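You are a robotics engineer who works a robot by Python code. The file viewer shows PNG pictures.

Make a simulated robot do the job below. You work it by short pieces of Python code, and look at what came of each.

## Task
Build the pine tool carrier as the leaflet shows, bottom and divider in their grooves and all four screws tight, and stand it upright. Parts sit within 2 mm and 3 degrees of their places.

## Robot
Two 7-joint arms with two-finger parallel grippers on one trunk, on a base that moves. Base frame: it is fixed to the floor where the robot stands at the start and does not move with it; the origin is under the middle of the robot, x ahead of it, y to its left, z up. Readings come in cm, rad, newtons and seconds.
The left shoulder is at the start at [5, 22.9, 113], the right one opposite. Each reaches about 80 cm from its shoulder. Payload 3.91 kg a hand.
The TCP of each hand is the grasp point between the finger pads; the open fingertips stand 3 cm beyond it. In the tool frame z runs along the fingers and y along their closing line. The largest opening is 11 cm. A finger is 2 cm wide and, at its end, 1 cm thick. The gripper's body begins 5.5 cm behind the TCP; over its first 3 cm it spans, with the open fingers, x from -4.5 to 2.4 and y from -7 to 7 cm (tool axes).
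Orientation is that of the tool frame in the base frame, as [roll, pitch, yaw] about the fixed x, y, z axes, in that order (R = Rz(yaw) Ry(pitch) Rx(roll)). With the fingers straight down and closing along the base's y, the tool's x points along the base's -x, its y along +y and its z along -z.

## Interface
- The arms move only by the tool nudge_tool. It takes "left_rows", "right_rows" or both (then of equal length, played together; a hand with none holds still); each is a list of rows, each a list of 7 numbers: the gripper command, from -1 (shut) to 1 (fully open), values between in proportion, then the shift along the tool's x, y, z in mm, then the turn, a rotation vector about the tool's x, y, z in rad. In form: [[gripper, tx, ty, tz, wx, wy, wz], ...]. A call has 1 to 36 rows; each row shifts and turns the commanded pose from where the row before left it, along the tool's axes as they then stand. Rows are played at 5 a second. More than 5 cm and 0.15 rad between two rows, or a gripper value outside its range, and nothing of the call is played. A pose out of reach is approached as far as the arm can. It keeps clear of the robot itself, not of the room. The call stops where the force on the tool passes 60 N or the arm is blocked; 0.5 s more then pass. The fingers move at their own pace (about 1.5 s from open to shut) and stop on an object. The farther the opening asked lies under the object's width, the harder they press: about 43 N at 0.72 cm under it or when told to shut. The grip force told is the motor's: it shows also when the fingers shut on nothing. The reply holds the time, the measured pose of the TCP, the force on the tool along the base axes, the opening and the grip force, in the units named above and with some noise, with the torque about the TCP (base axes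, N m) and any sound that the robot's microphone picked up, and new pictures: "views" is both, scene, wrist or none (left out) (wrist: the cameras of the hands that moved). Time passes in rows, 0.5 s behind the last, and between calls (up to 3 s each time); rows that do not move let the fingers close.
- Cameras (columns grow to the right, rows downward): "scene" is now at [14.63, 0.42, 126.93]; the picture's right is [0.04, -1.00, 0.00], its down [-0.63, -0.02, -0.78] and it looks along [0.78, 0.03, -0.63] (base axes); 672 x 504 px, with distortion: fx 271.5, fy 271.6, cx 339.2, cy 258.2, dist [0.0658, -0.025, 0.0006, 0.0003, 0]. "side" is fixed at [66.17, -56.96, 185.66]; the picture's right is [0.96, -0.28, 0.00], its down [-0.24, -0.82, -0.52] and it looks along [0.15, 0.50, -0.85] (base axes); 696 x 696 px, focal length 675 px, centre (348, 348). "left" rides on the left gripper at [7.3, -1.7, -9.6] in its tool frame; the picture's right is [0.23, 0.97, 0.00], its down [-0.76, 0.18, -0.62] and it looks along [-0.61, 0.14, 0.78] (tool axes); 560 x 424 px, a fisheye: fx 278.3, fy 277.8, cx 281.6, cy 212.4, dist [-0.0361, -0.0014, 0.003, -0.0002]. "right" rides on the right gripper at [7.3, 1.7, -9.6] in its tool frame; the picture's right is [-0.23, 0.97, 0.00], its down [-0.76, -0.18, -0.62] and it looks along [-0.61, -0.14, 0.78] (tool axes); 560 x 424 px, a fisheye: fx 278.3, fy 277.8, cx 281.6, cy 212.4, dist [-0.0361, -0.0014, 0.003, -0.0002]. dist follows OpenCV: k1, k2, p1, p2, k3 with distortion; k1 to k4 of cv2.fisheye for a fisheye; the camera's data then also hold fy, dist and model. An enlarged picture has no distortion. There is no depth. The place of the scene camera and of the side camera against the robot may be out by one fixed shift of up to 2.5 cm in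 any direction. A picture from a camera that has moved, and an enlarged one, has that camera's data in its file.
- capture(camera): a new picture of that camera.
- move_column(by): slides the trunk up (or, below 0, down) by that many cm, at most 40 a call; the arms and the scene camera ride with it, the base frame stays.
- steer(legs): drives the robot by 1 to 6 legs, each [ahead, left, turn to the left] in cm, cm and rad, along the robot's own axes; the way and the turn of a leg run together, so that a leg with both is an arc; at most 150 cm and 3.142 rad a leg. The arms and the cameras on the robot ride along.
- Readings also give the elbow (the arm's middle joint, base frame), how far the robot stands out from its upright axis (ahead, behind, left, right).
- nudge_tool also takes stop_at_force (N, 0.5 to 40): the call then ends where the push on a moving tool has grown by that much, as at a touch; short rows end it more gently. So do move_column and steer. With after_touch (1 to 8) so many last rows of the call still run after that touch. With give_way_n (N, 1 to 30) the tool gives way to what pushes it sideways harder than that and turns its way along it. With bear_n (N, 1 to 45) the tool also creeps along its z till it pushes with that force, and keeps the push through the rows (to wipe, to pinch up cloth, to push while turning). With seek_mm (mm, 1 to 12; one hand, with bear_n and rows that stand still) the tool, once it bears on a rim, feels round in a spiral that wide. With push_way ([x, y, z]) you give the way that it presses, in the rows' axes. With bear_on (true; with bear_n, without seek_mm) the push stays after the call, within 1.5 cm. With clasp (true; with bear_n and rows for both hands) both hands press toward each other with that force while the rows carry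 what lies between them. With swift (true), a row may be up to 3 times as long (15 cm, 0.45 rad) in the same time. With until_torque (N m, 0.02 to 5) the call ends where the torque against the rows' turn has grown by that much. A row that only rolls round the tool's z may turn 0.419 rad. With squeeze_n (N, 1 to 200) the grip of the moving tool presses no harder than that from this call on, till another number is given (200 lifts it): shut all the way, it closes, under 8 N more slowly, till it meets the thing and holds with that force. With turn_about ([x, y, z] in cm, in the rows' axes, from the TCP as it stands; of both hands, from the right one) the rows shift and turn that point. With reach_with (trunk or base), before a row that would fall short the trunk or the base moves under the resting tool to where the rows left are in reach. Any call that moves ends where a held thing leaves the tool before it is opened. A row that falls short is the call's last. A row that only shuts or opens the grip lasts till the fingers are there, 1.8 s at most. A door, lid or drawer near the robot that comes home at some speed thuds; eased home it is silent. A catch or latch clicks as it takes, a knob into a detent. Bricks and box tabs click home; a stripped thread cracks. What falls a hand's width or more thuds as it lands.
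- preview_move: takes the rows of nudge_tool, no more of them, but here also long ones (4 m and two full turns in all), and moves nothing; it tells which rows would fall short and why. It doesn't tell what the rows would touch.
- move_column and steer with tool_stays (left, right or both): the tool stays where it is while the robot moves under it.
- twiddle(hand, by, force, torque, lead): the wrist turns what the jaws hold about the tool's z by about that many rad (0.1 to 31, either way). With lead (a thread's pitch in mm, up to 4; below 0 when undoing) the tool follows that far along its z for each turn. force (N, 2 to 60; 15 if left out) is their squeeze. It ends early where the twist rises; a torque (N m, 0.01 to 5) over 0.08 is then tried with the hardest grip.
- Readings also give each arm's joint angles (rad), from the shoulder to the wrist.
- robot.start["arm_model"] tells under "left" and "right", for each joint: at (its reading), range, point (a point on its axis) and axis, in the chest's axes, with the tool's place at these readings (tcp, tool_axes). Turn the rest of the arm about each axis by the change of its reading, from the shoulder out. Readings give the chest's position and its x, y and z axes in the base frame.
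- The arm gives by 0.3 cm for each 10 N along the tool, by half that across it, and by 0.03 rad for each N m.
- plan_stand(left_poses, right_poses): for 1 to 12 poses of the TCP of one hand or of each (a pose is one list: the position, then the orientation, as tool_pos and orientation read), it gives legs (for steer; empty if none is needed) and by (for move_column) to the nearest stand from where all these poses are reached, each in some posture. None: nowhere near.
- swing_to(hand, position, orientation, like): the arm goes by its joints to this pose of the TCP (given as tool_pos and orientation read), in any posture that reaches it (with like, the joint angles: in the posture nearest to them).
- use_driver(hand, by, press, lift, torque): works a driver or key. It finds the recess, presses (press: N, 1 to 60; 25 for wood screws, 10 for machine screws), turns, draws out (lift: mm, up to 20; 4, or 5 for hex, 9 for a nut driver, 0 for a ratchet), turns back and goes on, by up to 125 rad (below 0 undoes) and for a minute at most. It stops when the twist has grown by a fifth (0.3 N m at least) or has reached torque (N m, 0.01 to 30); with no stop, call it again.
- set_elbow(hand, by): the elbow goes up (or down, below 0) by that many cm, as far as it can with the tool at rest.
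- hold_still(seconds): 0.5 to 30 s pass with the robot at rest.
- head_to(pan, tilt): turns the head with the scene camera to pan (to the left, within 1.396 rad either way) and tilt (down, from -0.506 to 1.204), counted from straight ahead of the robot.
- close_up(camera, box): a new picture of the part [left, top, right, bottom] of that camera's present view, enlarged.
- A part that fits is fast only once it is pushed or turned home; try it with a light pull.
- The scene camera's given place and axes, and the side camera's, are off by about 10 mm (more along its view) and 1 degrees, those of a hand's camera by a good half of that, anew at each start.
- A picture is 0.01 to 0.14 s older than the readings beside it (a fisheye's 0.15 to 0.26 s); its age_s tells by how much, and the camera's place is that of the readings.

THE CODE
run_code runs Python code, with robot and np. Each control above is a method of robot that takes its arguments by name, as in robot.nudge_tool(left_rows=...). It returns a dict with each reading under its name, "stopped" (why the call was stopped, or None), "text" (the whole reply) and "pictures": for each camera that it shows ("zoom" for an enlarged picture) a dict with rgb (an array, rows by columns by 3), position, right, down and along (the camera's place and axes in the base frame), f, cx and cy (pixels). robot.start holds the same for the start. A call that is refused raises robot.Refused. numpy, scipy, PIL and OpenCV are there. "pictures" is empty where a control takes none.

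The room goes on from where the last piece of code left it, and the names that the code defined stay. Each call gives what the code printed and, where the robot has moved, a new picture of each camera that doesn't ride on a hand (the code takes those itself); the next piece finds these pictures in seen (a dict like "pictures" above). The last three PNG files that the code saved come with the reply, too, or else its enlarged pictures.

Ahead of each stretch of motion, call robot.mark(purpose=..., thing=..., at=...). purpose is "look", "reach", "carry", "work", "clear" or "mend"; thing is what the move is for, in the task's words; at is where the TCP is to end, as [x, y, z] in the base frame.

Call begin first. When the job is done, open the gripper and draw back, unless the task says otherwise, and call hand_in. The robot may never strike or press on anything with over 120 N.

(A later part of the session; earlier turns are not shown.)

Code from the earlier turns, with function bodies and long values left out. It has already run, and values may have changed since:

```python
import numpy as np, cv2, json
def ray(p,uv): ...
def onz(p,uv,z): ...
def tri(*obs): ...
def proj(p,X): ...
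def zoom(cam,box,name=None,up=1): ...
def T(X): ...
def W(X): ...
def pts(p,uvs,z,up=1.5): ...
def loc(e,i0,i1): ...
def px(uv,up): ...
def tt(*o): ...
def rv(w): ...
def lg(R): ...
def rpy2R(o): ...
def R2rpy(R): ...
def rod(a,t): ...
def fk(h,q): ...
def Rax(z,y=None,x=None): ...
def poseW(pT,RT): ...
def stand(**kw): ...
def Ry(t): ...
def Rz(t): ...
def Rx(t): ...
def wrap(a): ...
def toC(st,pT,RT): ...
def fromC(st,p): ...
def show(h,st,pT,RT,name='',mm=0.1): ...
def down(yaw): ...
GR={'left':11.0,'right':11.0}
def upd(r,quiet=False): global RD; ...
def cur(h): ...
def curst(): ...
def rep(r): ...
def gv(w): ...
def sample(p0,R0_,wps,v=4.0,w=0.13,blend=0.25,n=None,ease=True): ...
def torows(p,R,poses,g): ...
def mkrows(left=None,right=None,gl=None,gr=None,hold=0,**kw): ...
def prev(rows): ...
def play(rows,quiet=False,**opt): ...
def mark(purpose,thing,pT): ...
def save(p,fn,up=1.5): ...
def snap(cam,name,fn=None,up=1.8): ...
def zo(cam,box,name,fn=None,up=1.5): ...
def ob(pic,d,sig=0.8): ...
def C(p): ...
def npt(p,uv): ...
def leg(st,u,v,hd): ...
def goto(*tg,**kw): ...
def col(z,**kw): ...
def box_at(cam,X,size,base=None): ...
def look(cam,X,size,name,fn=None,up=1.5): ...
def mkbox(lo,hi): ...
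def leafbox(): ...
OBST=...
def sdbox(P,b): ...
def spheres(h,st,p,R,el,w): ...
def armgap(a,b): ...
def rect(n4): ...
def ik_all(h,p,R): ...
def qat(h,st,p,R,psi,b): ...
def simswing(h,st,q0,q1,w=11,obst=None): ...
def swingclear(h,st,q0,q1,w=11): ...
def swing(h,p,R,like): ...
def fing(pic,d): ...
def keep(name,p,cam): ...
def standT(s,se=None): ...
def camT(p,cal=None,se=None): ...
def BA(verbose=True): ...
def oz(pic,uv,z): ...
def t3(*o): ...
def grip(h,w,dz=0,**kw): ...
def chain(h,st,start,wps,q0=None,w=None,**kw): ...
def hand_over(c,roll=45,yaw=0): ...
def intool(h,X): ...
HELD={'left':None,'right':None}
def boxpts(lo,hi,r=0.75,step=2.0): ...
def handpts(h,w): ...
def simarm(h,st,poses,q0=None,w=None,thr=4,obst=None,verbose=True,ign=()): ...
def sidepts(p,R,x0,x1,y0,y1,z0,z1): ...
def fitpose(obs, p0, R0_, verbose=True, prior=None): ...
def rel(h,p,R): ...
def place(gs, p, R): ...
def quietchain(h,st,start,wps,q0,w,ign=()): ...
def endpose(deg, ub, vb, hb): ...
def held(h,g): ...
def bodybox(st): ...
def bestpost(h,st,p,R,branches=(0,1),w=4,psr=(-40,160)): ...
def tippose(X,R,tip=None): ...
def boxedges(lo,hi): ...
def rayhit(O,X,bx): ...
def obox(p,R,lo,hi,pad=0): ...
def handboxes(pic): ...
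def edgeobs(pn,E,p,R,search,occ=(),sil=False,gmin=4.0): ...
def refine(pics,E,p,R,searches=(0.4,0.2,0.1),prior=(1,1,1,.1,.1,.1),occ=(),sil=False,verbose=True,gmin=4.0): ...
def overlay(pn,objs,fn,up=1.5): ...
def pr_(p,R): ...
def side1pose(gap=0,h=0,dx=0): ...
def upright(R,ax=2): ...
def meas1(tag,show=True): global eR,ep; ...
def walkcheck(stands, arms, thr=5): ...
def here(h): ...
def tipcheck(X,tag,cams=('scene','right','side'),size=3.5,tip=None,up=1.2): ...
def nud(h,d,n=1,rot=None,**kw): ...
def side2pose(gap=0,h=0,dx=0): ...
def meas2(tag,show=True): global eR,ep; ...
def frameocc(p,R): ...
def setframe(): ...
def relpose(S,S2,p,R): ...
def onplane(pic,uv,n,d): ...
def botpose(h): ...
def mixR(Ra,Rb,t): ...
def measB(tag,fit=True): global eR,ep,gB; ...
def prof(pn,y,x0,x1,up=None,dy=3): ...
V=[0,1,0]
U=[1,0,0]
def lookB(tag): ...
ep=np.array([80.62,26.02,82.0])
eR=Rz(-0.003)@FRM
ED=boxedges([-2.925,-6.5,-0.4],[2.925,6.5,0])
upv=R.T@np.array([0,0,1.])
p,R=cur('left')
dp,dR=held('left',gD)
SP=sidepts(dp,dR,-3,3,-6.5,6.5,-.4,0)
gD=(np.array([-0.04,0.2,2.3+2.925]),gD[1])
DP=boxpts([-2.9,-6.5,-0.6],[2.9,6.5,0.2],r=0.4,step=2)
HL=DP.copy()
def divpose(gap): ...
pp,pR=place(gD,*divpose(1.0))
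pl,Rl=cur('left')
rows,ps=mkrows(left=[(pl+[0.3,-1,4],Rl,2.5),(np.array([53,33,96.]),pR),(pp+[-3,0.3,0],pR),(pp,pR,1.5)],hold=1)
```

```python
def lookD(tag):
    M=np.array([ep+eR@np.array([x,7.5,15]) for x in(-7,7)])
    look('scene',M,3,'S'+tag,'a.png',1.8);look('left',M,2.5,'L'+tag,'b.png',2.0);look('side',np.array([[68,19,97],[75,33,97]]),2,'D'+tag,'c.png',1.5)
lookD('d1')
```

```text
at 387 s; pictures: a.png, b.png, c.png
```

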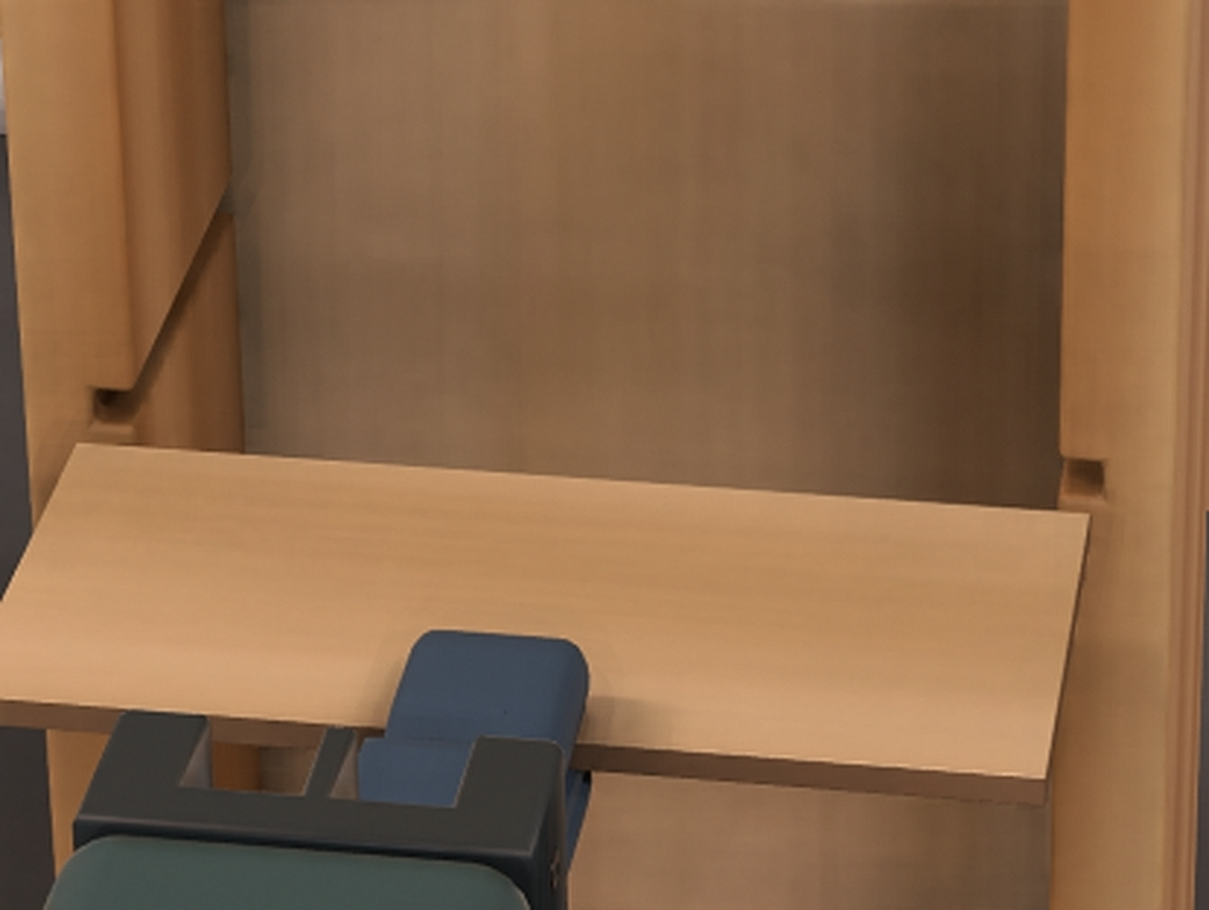

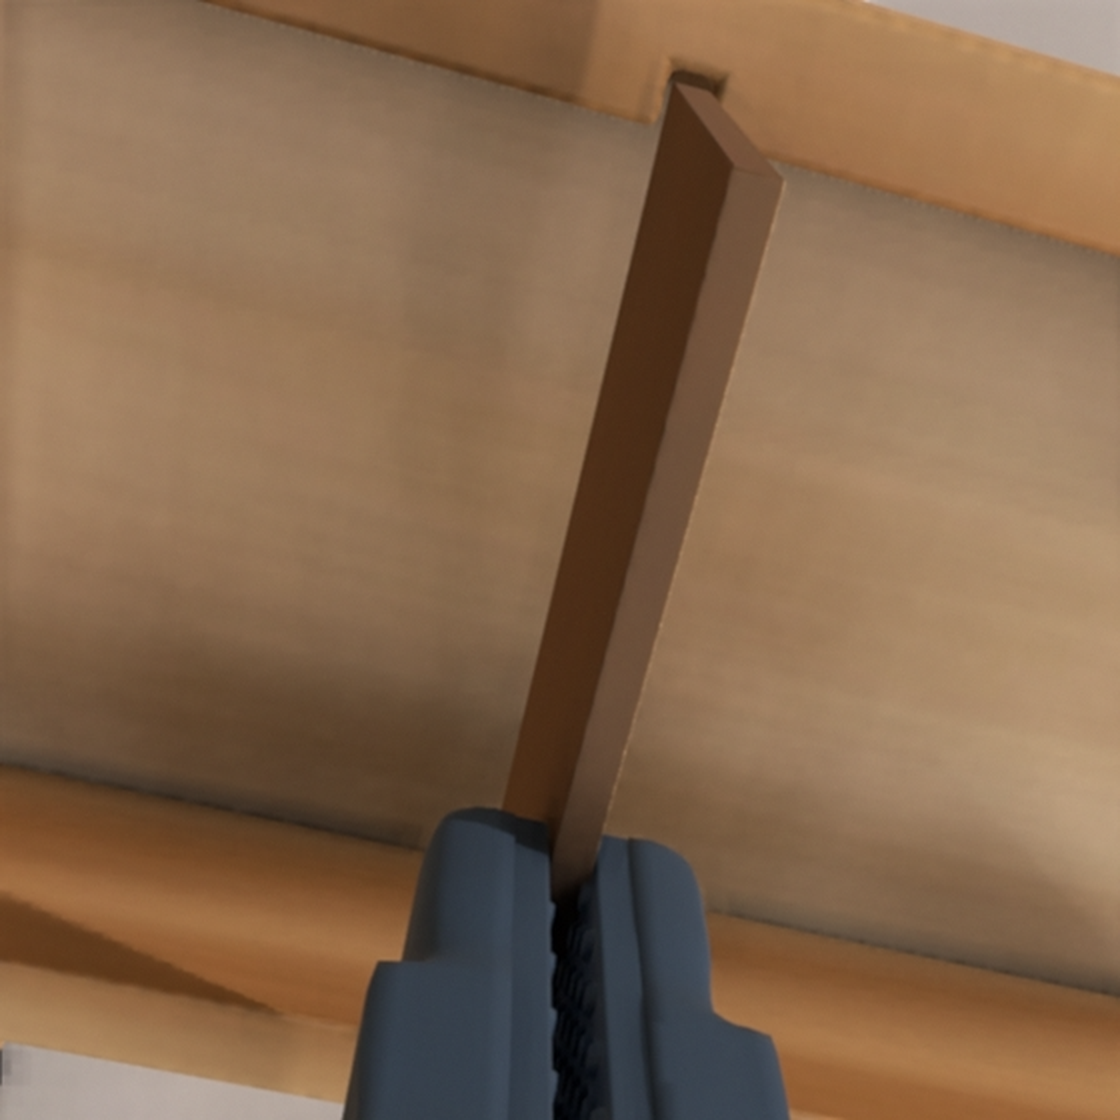

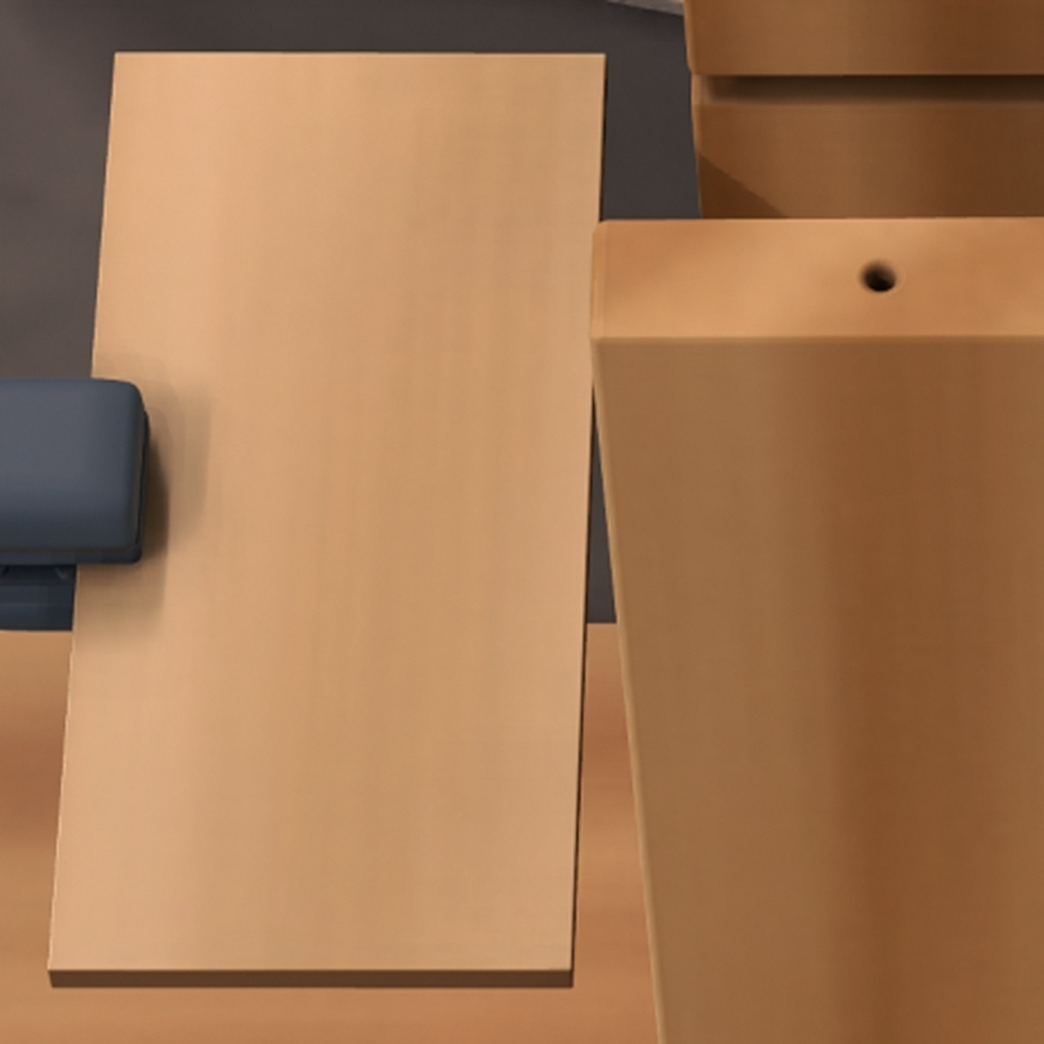

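```python
A=oz('Dd1',(605,54),97.2);B=oz('Dd1',(573,970),97.2);print('side: divider lead',A,B,'rear',oz('Dd1',(115,53),97.2),oz('Dd1',(48,970),97.2))
print('side2 face',onplane('Dd1',(691,74),V,32.0),'side1',oz('Dd1',(590,338),110.46),onplane('Dd1',(659,1040),V,18.5))
ug=73.12
for n,uv in(('Lt',(92,387)),('Lb',(92,422)),('Rt',(1105,461)),('Rb',(1106,498))): print(n,onplane('Sd1',uv,U,ug))
print('div',onplane('Sd1',(77,443),U,A[0]),onplane('Sd1',(1089,514),U,B[0]))
print('hand: groove',onplane('Ld1',(671,68),U,ug),onplane('Ld1',(727,79),U,ug),'div',onplane('Ld1',(676,81),U,A[0]),onplane('Ld1',(716,93),U,A[0]))
print('rear',onplane('Ld1',(735,167),U,A[0]-5.85),onplane('Ld1',(783,181),U,A[0]-5.85))
```

```text
side: divider lead [72.16 32.45 97.2 ] [72.18 19.53 97.2 ] rear [66.32 32.48 97.2 ] [66.3  19.55 97.2 ]
side2 face [73.21 32.   97.38] side1 [ 73.14  18.56 110.46] [73.17 18.5  97.36]
Lt [73.12 32.54 97.51]
Lb [73.12 32.57 96.98]
Rt [73.12 19.52 97.49]
Rb [73.12 19.49 96.95]
div [72.16 32.51 97.26] [72.18 19.63 97.29]
hand: groove [73.12 32.63 96.82] [73.12 32.67 97.4 ] div [72.16 32.6  96.82] [72.16 32.59 97.23]
rear [66.31 32.6  96.89] [66.31 32.59 97.24]
at 387 s; pictures: none, as the robot has not moved
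```

```python
p,R=cur('left')
mark('work','divider',p+[6.85,0,0.1])
rows,ps=mkrows(left=[(p+[0.5,-0.04,0.11],R,0.3),(p+[0.85,-0.04,0.11],R,0.3)],ease=False);play(rows)
```

```text
t 387.6 stopped: None | stand [ -5.6  12.1  -3.2 120.5]
 L p[64.94 26.07 97.16] z[1.0, -0.001, -0.007] x[0.001, 1.0, -0.005] w0.28 g42.8 F[ 0.76 -0.09  0.3 ] M[ 0.02 -0.01  0.01]
    q[ 0.92  0.47 -1.24  1.25 -0.71 -0.81  0.24] el[ 24.  46. 104.]
 R p[ 30.25 -18.17 112.13] z[0.061, 0.998, -0.004] x[0.998, -0.061, -0.004] w4.17 g42.7 F[ 0.37  0.52 -3.  ] M[-0.05 -0.    0.01]
    q[ 0.91  1.49 -1.13  1.78 -0.04  1.28 -0.21] el[  0. -42. 118.]
  > left joints allow a turn about the tool's z of: [4.014, -5.585]
at 388 s; pictures: scene, side
```

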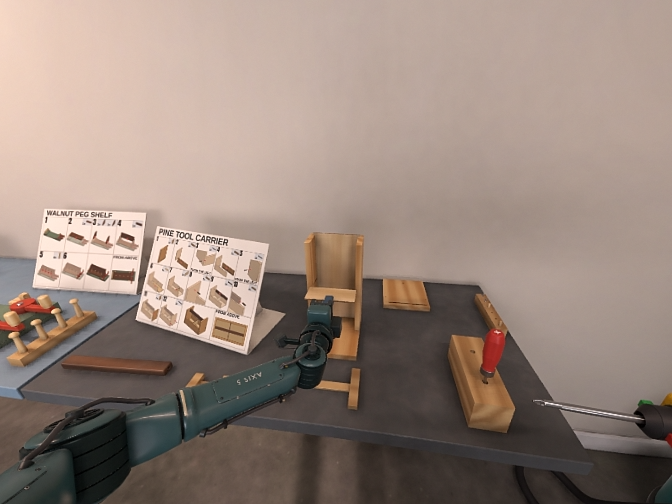

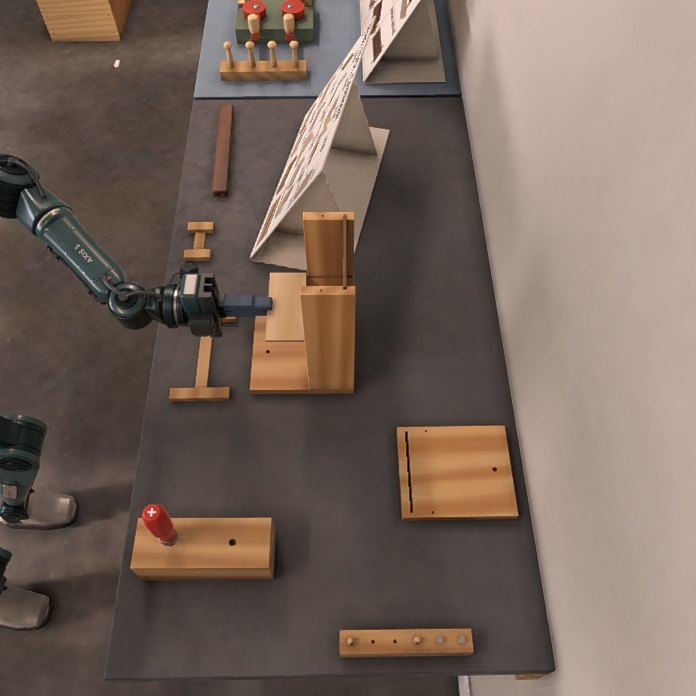

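```python
lookD('d2');look('left',ep+eR@np.array([6.3,7.5,15]),3,'Ld2','b.png',1.4)
```

```text
at 388 s; pictures: a.png, c.png, b.png
```

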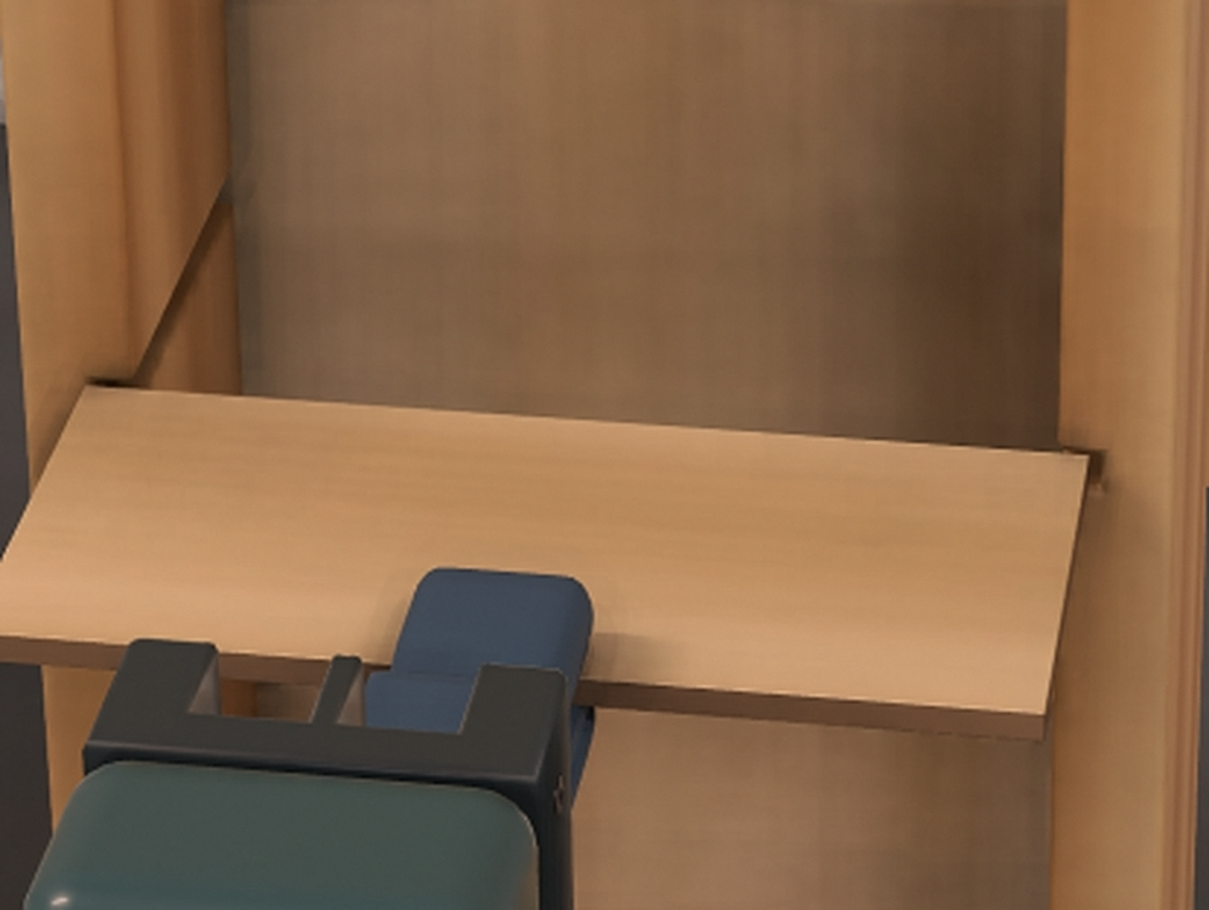

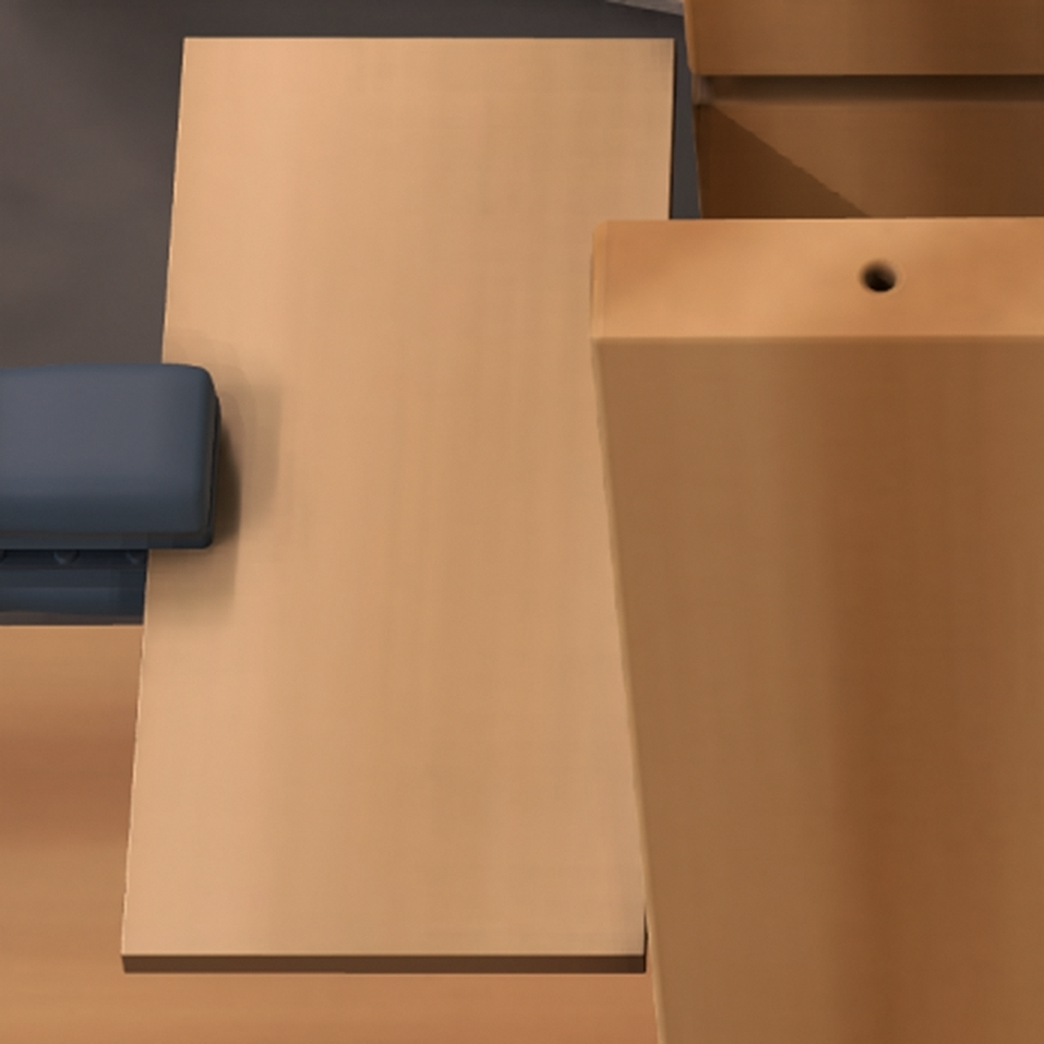

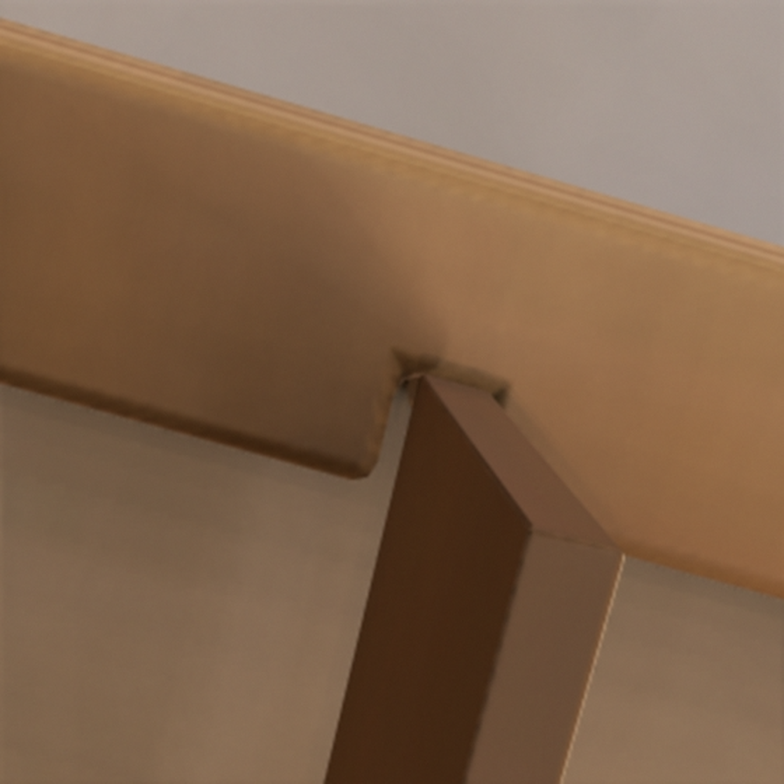

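```python
p,R=cur('left');R2=rv(np.array([0.002,-0.005,0]))@R
rows,ps=mkrows(left=[(p+[0,-0.08,-0.10],R2,0.13),(p+[0.001,-0.08,-0.10],R2,0.001),(p+[1.2,-0.08,-0.10],R2,0.3)],ease=False);play(rows,stop_at_force=2.5)
```

```text
t 389.2 stopped: None | stand [ -5.6  12.1  -3.2 120.5]
 L p[66.12 25.99 97.07] z[1.0, -0.002, -0.0] x[0.002, 1.0, -0.003] w0.28 g43.0 F[ 0.1   0.03 -0.2 ] M[ 0.   -0.01 -0.04]
    q[ 0.93  0.43 -1.24  1.18 -0.75 -0.77  0.28] el[ 25.  45. 104.]
 R p[ 30.26 -18.16 112.13] z[0.061, 0.998, -0.004] x[0.998, -0.061, -0.004] w4.17 g43.3 F[ 0.3  0.4 -4. ] M[-0.05  0.05  0.02]
    q[ 0.91  1.49 -1.13  1.78 -0.04  1.28 -0.21] el[  0. -42. 118.]
  > left joints allow a turn about the tool's z of: [4.014, -5.76]
at 389 s; pictures: scene, side
```

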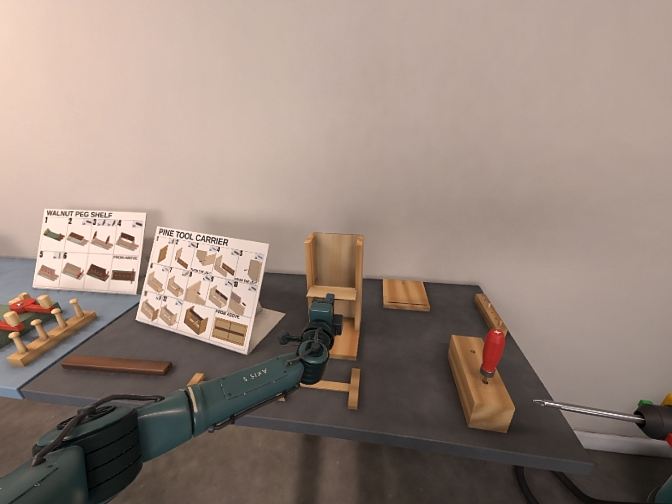

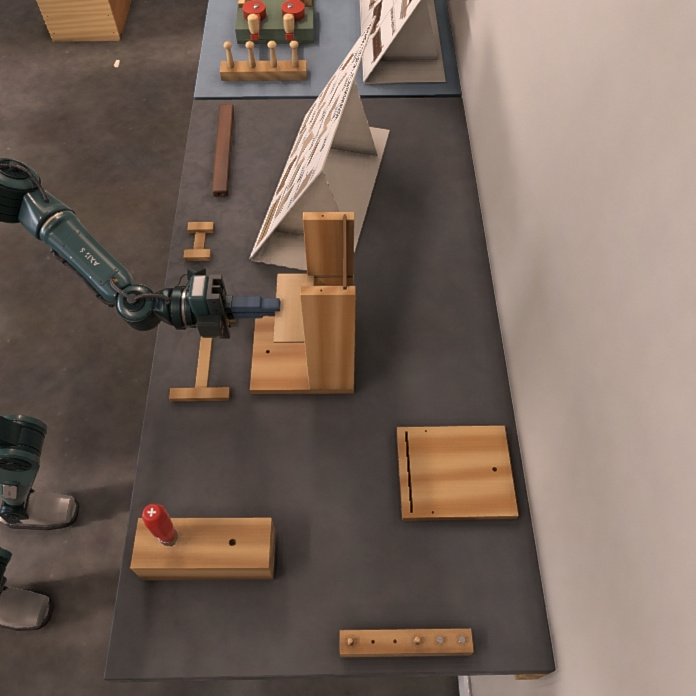

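```python
lookD('d3');look('left',ep+eR@np.array([6.3,7.5,15]),3,'Ld2','b.png',1.4)
```

```text
at 389 s; pictures: a.png, c.png, b.png
```

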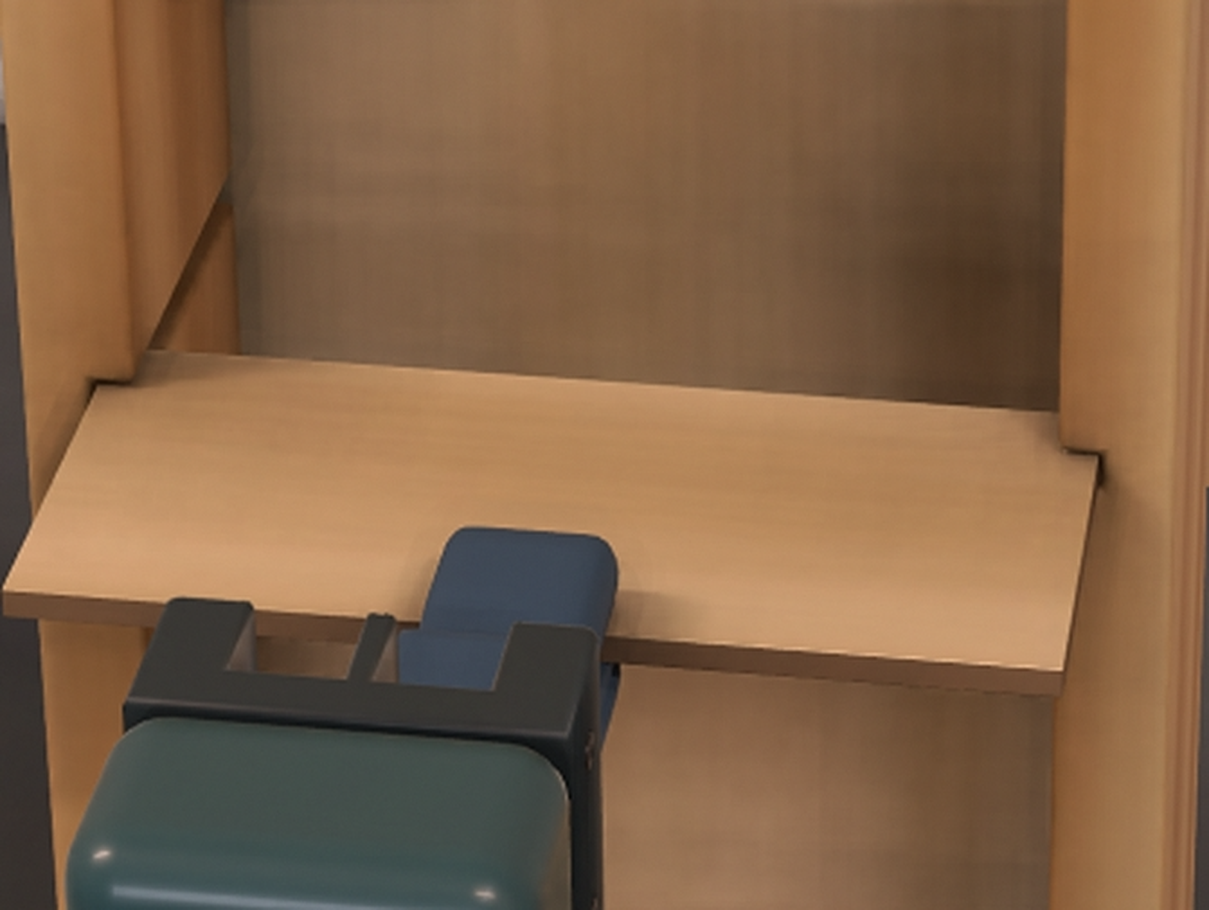

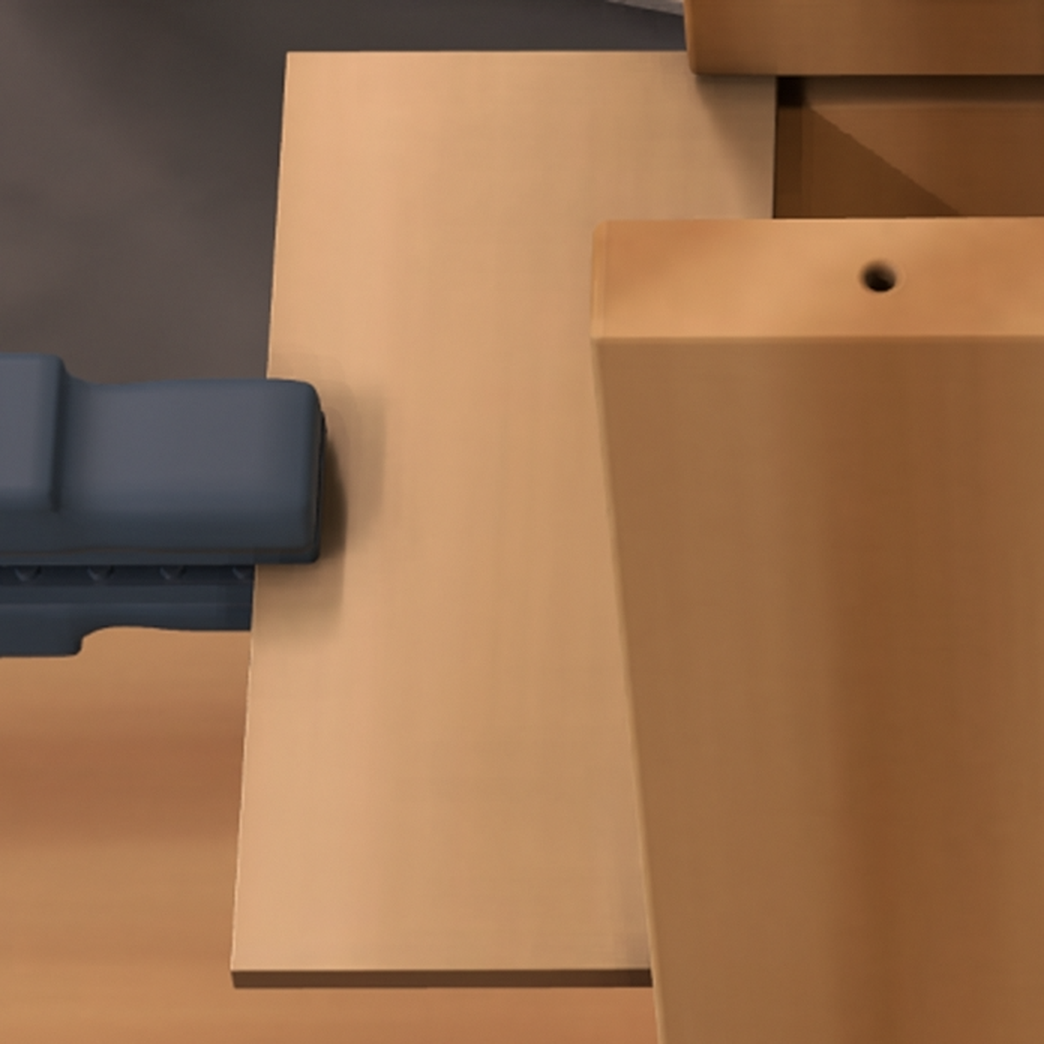

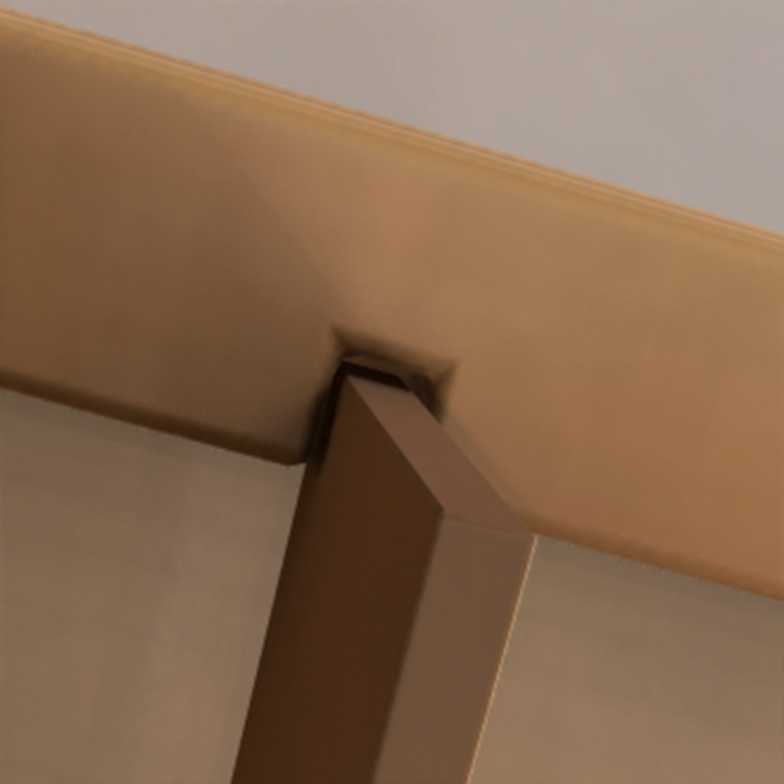

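```python
p,R=cur('left')
rows,ps=mkrows(left=[(p+[4.2,-0.01,0.0],R,0.6),(p+[4.82,-0.01,0.0],R,0.2)],ease=False);play(rows,stop_at_force=3)
```

```text
t 391.9 stopped: None | stand [ -5.6  12.1  -3.2 120.5]
 L p[71.   26.07 97.04] z[1.0, -0.002, -0.0] x[0.002, 1.0, -0.005] w0.28 g43.5 F[-0.32  0.01 -0.5 ] M[-0.02  0.    0.04]
    q[ 1.01  0.29 -1.23  0.85 -0.86 -0.62  0.42] el[ 27.  40. 105.]
 R p[ 30.26 -18.16 112.13] z[0.061, 0.998, -0.004] x[0.998, -0.061, -0.004] w4.17 g43.2 F[ 0.1   0.03 -3.7 ] M[-0.05 -0.01  0.02]
    q[ 0.91  1.49 -1.13  1.78 -0.04  1.28 -0.21] el[  0. -42. 118.]
  > left joints allow a turn about the tool's z of: [4.014, -2.967]
at 392 s; pictures: scene, side
```

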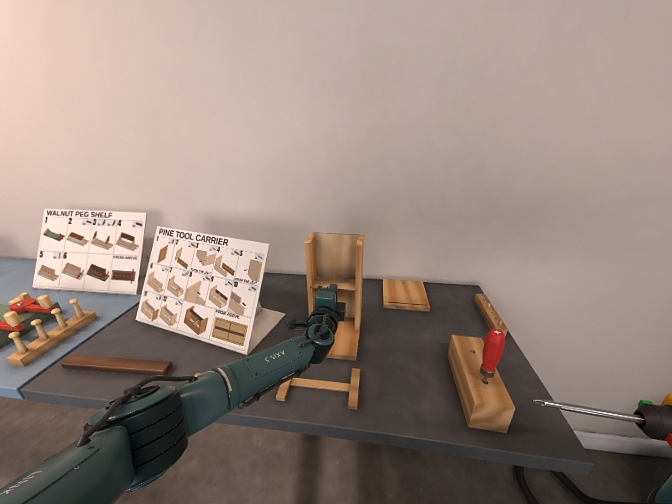

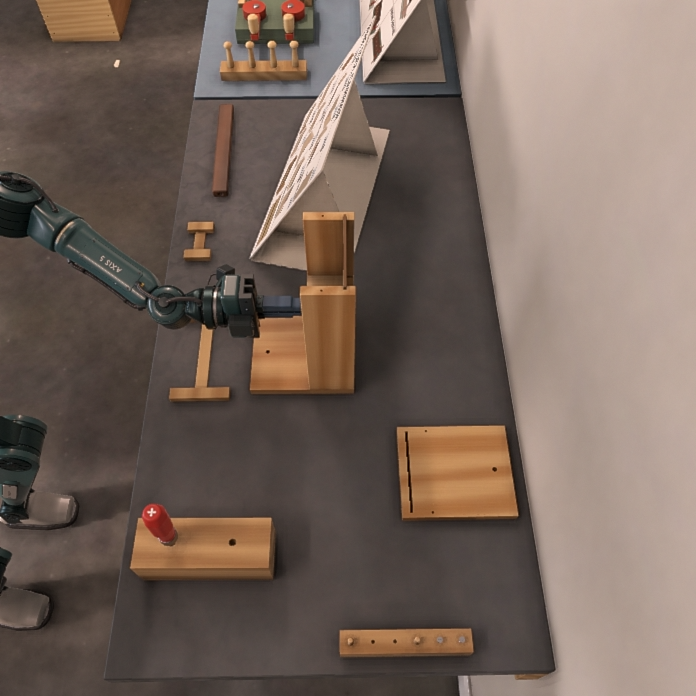

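```python
lookD('d4');look('side',np.array([[72,19,97],[81,33,97]]),3,'Dd4','c.png',1.5)
```

```text
at 392 s; pictures: a.png, b.png, c.png
```

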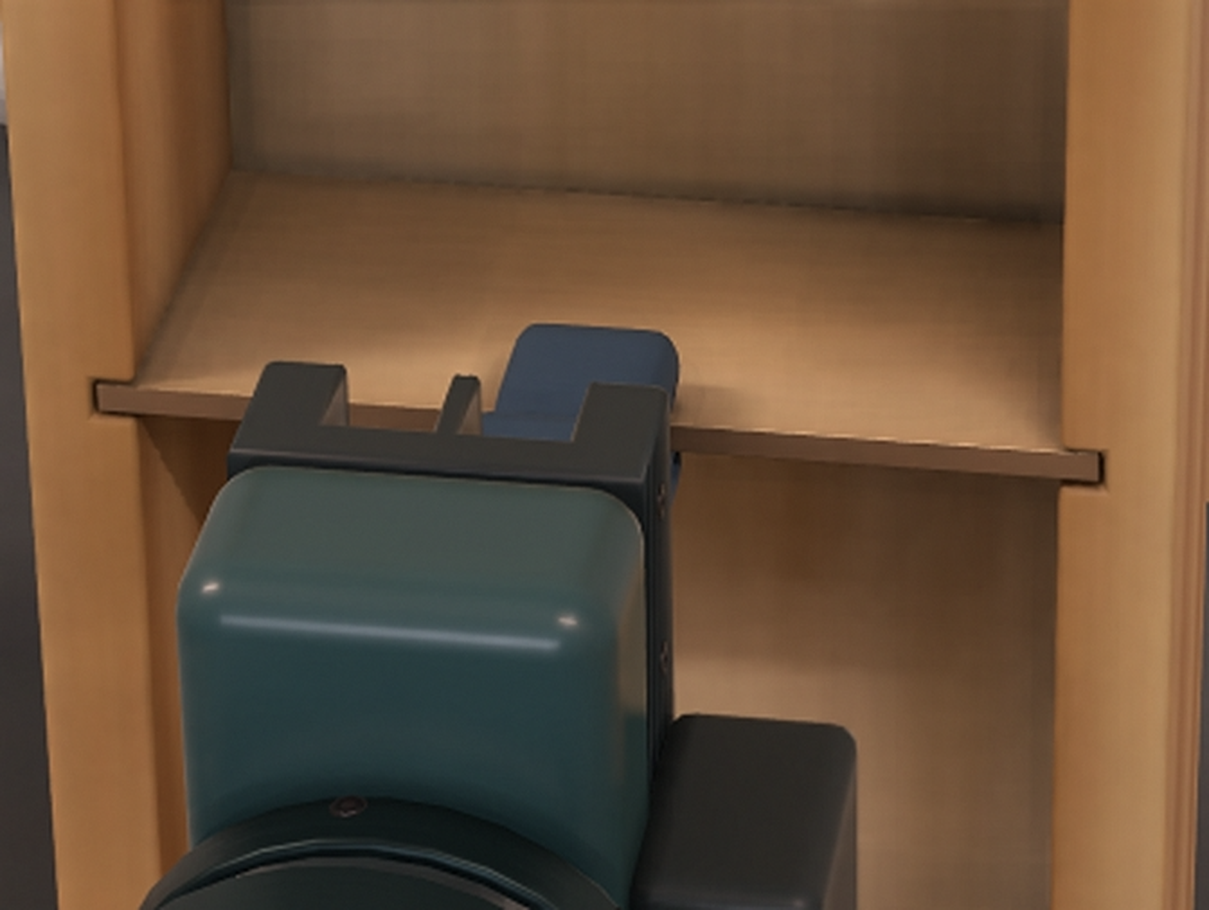

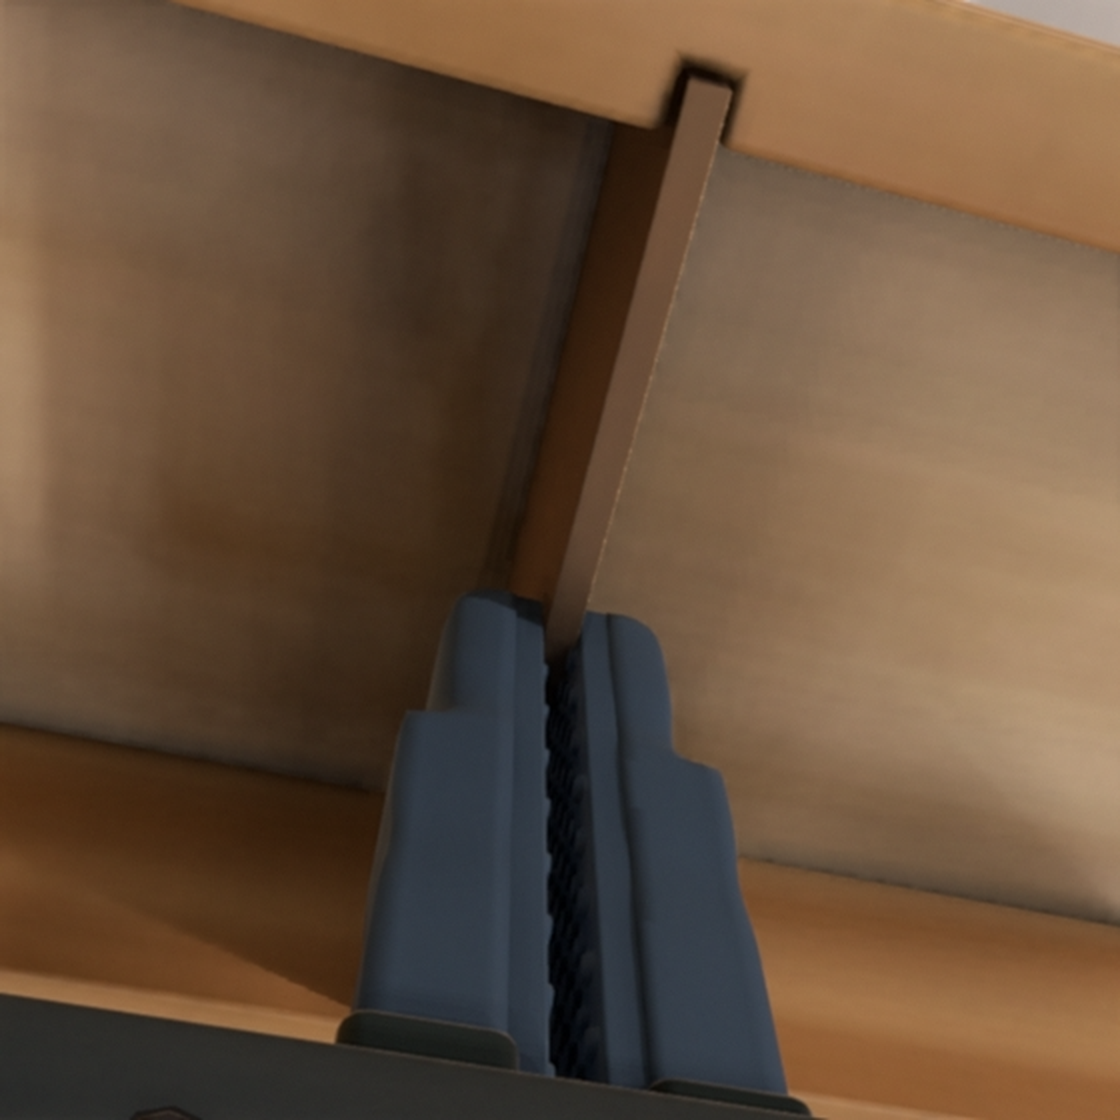

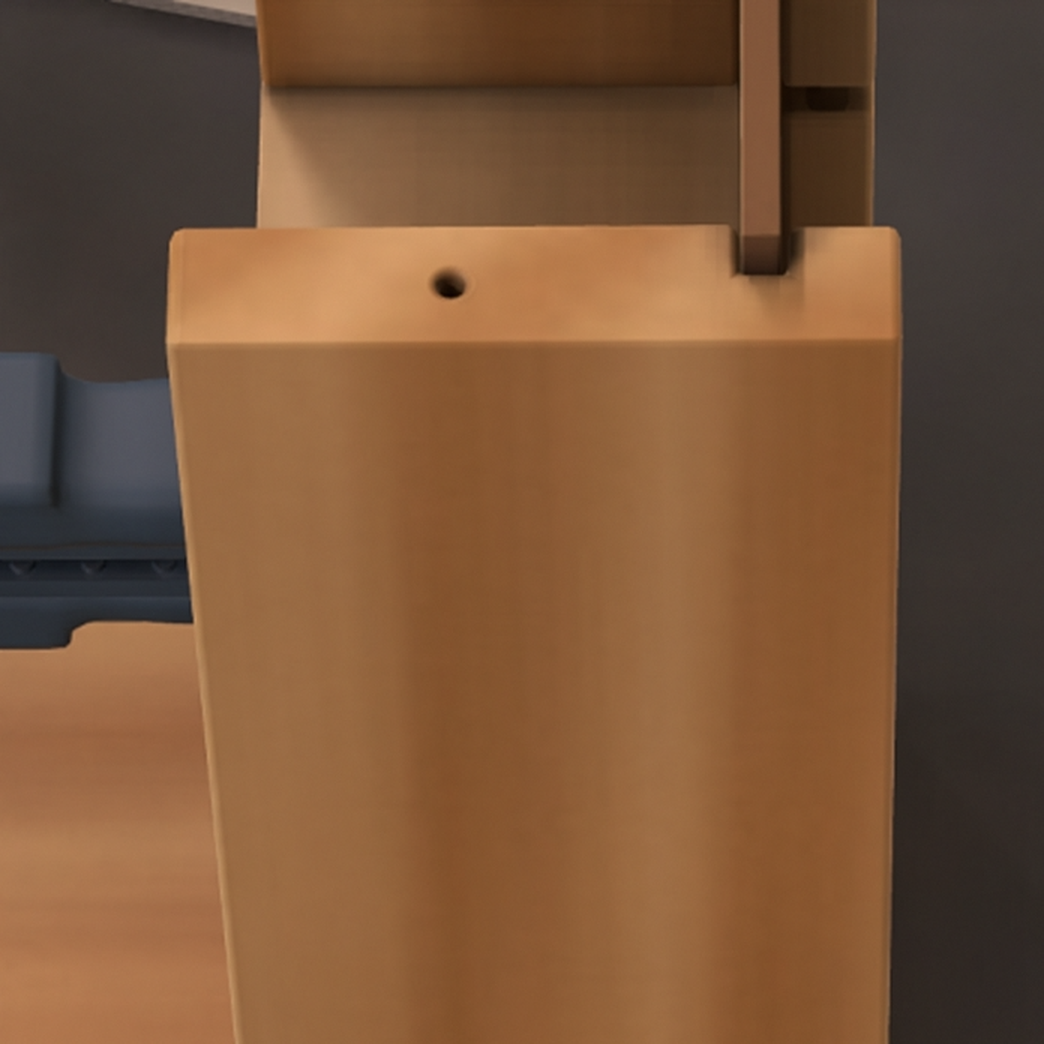

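```python
look('scene',np.array([[51,63,82],[56,92,85]]),3,'Sh','a.png',1.8);look('side',np.array([[51,63,82],[56,92,85]]),3,'Dh','b.png',1.5)
zo('scene',[135,268,260,360],'Slf','c.png',2.2)
```

```text
at 392 s; pictures: a.png, b.png, c.png
```

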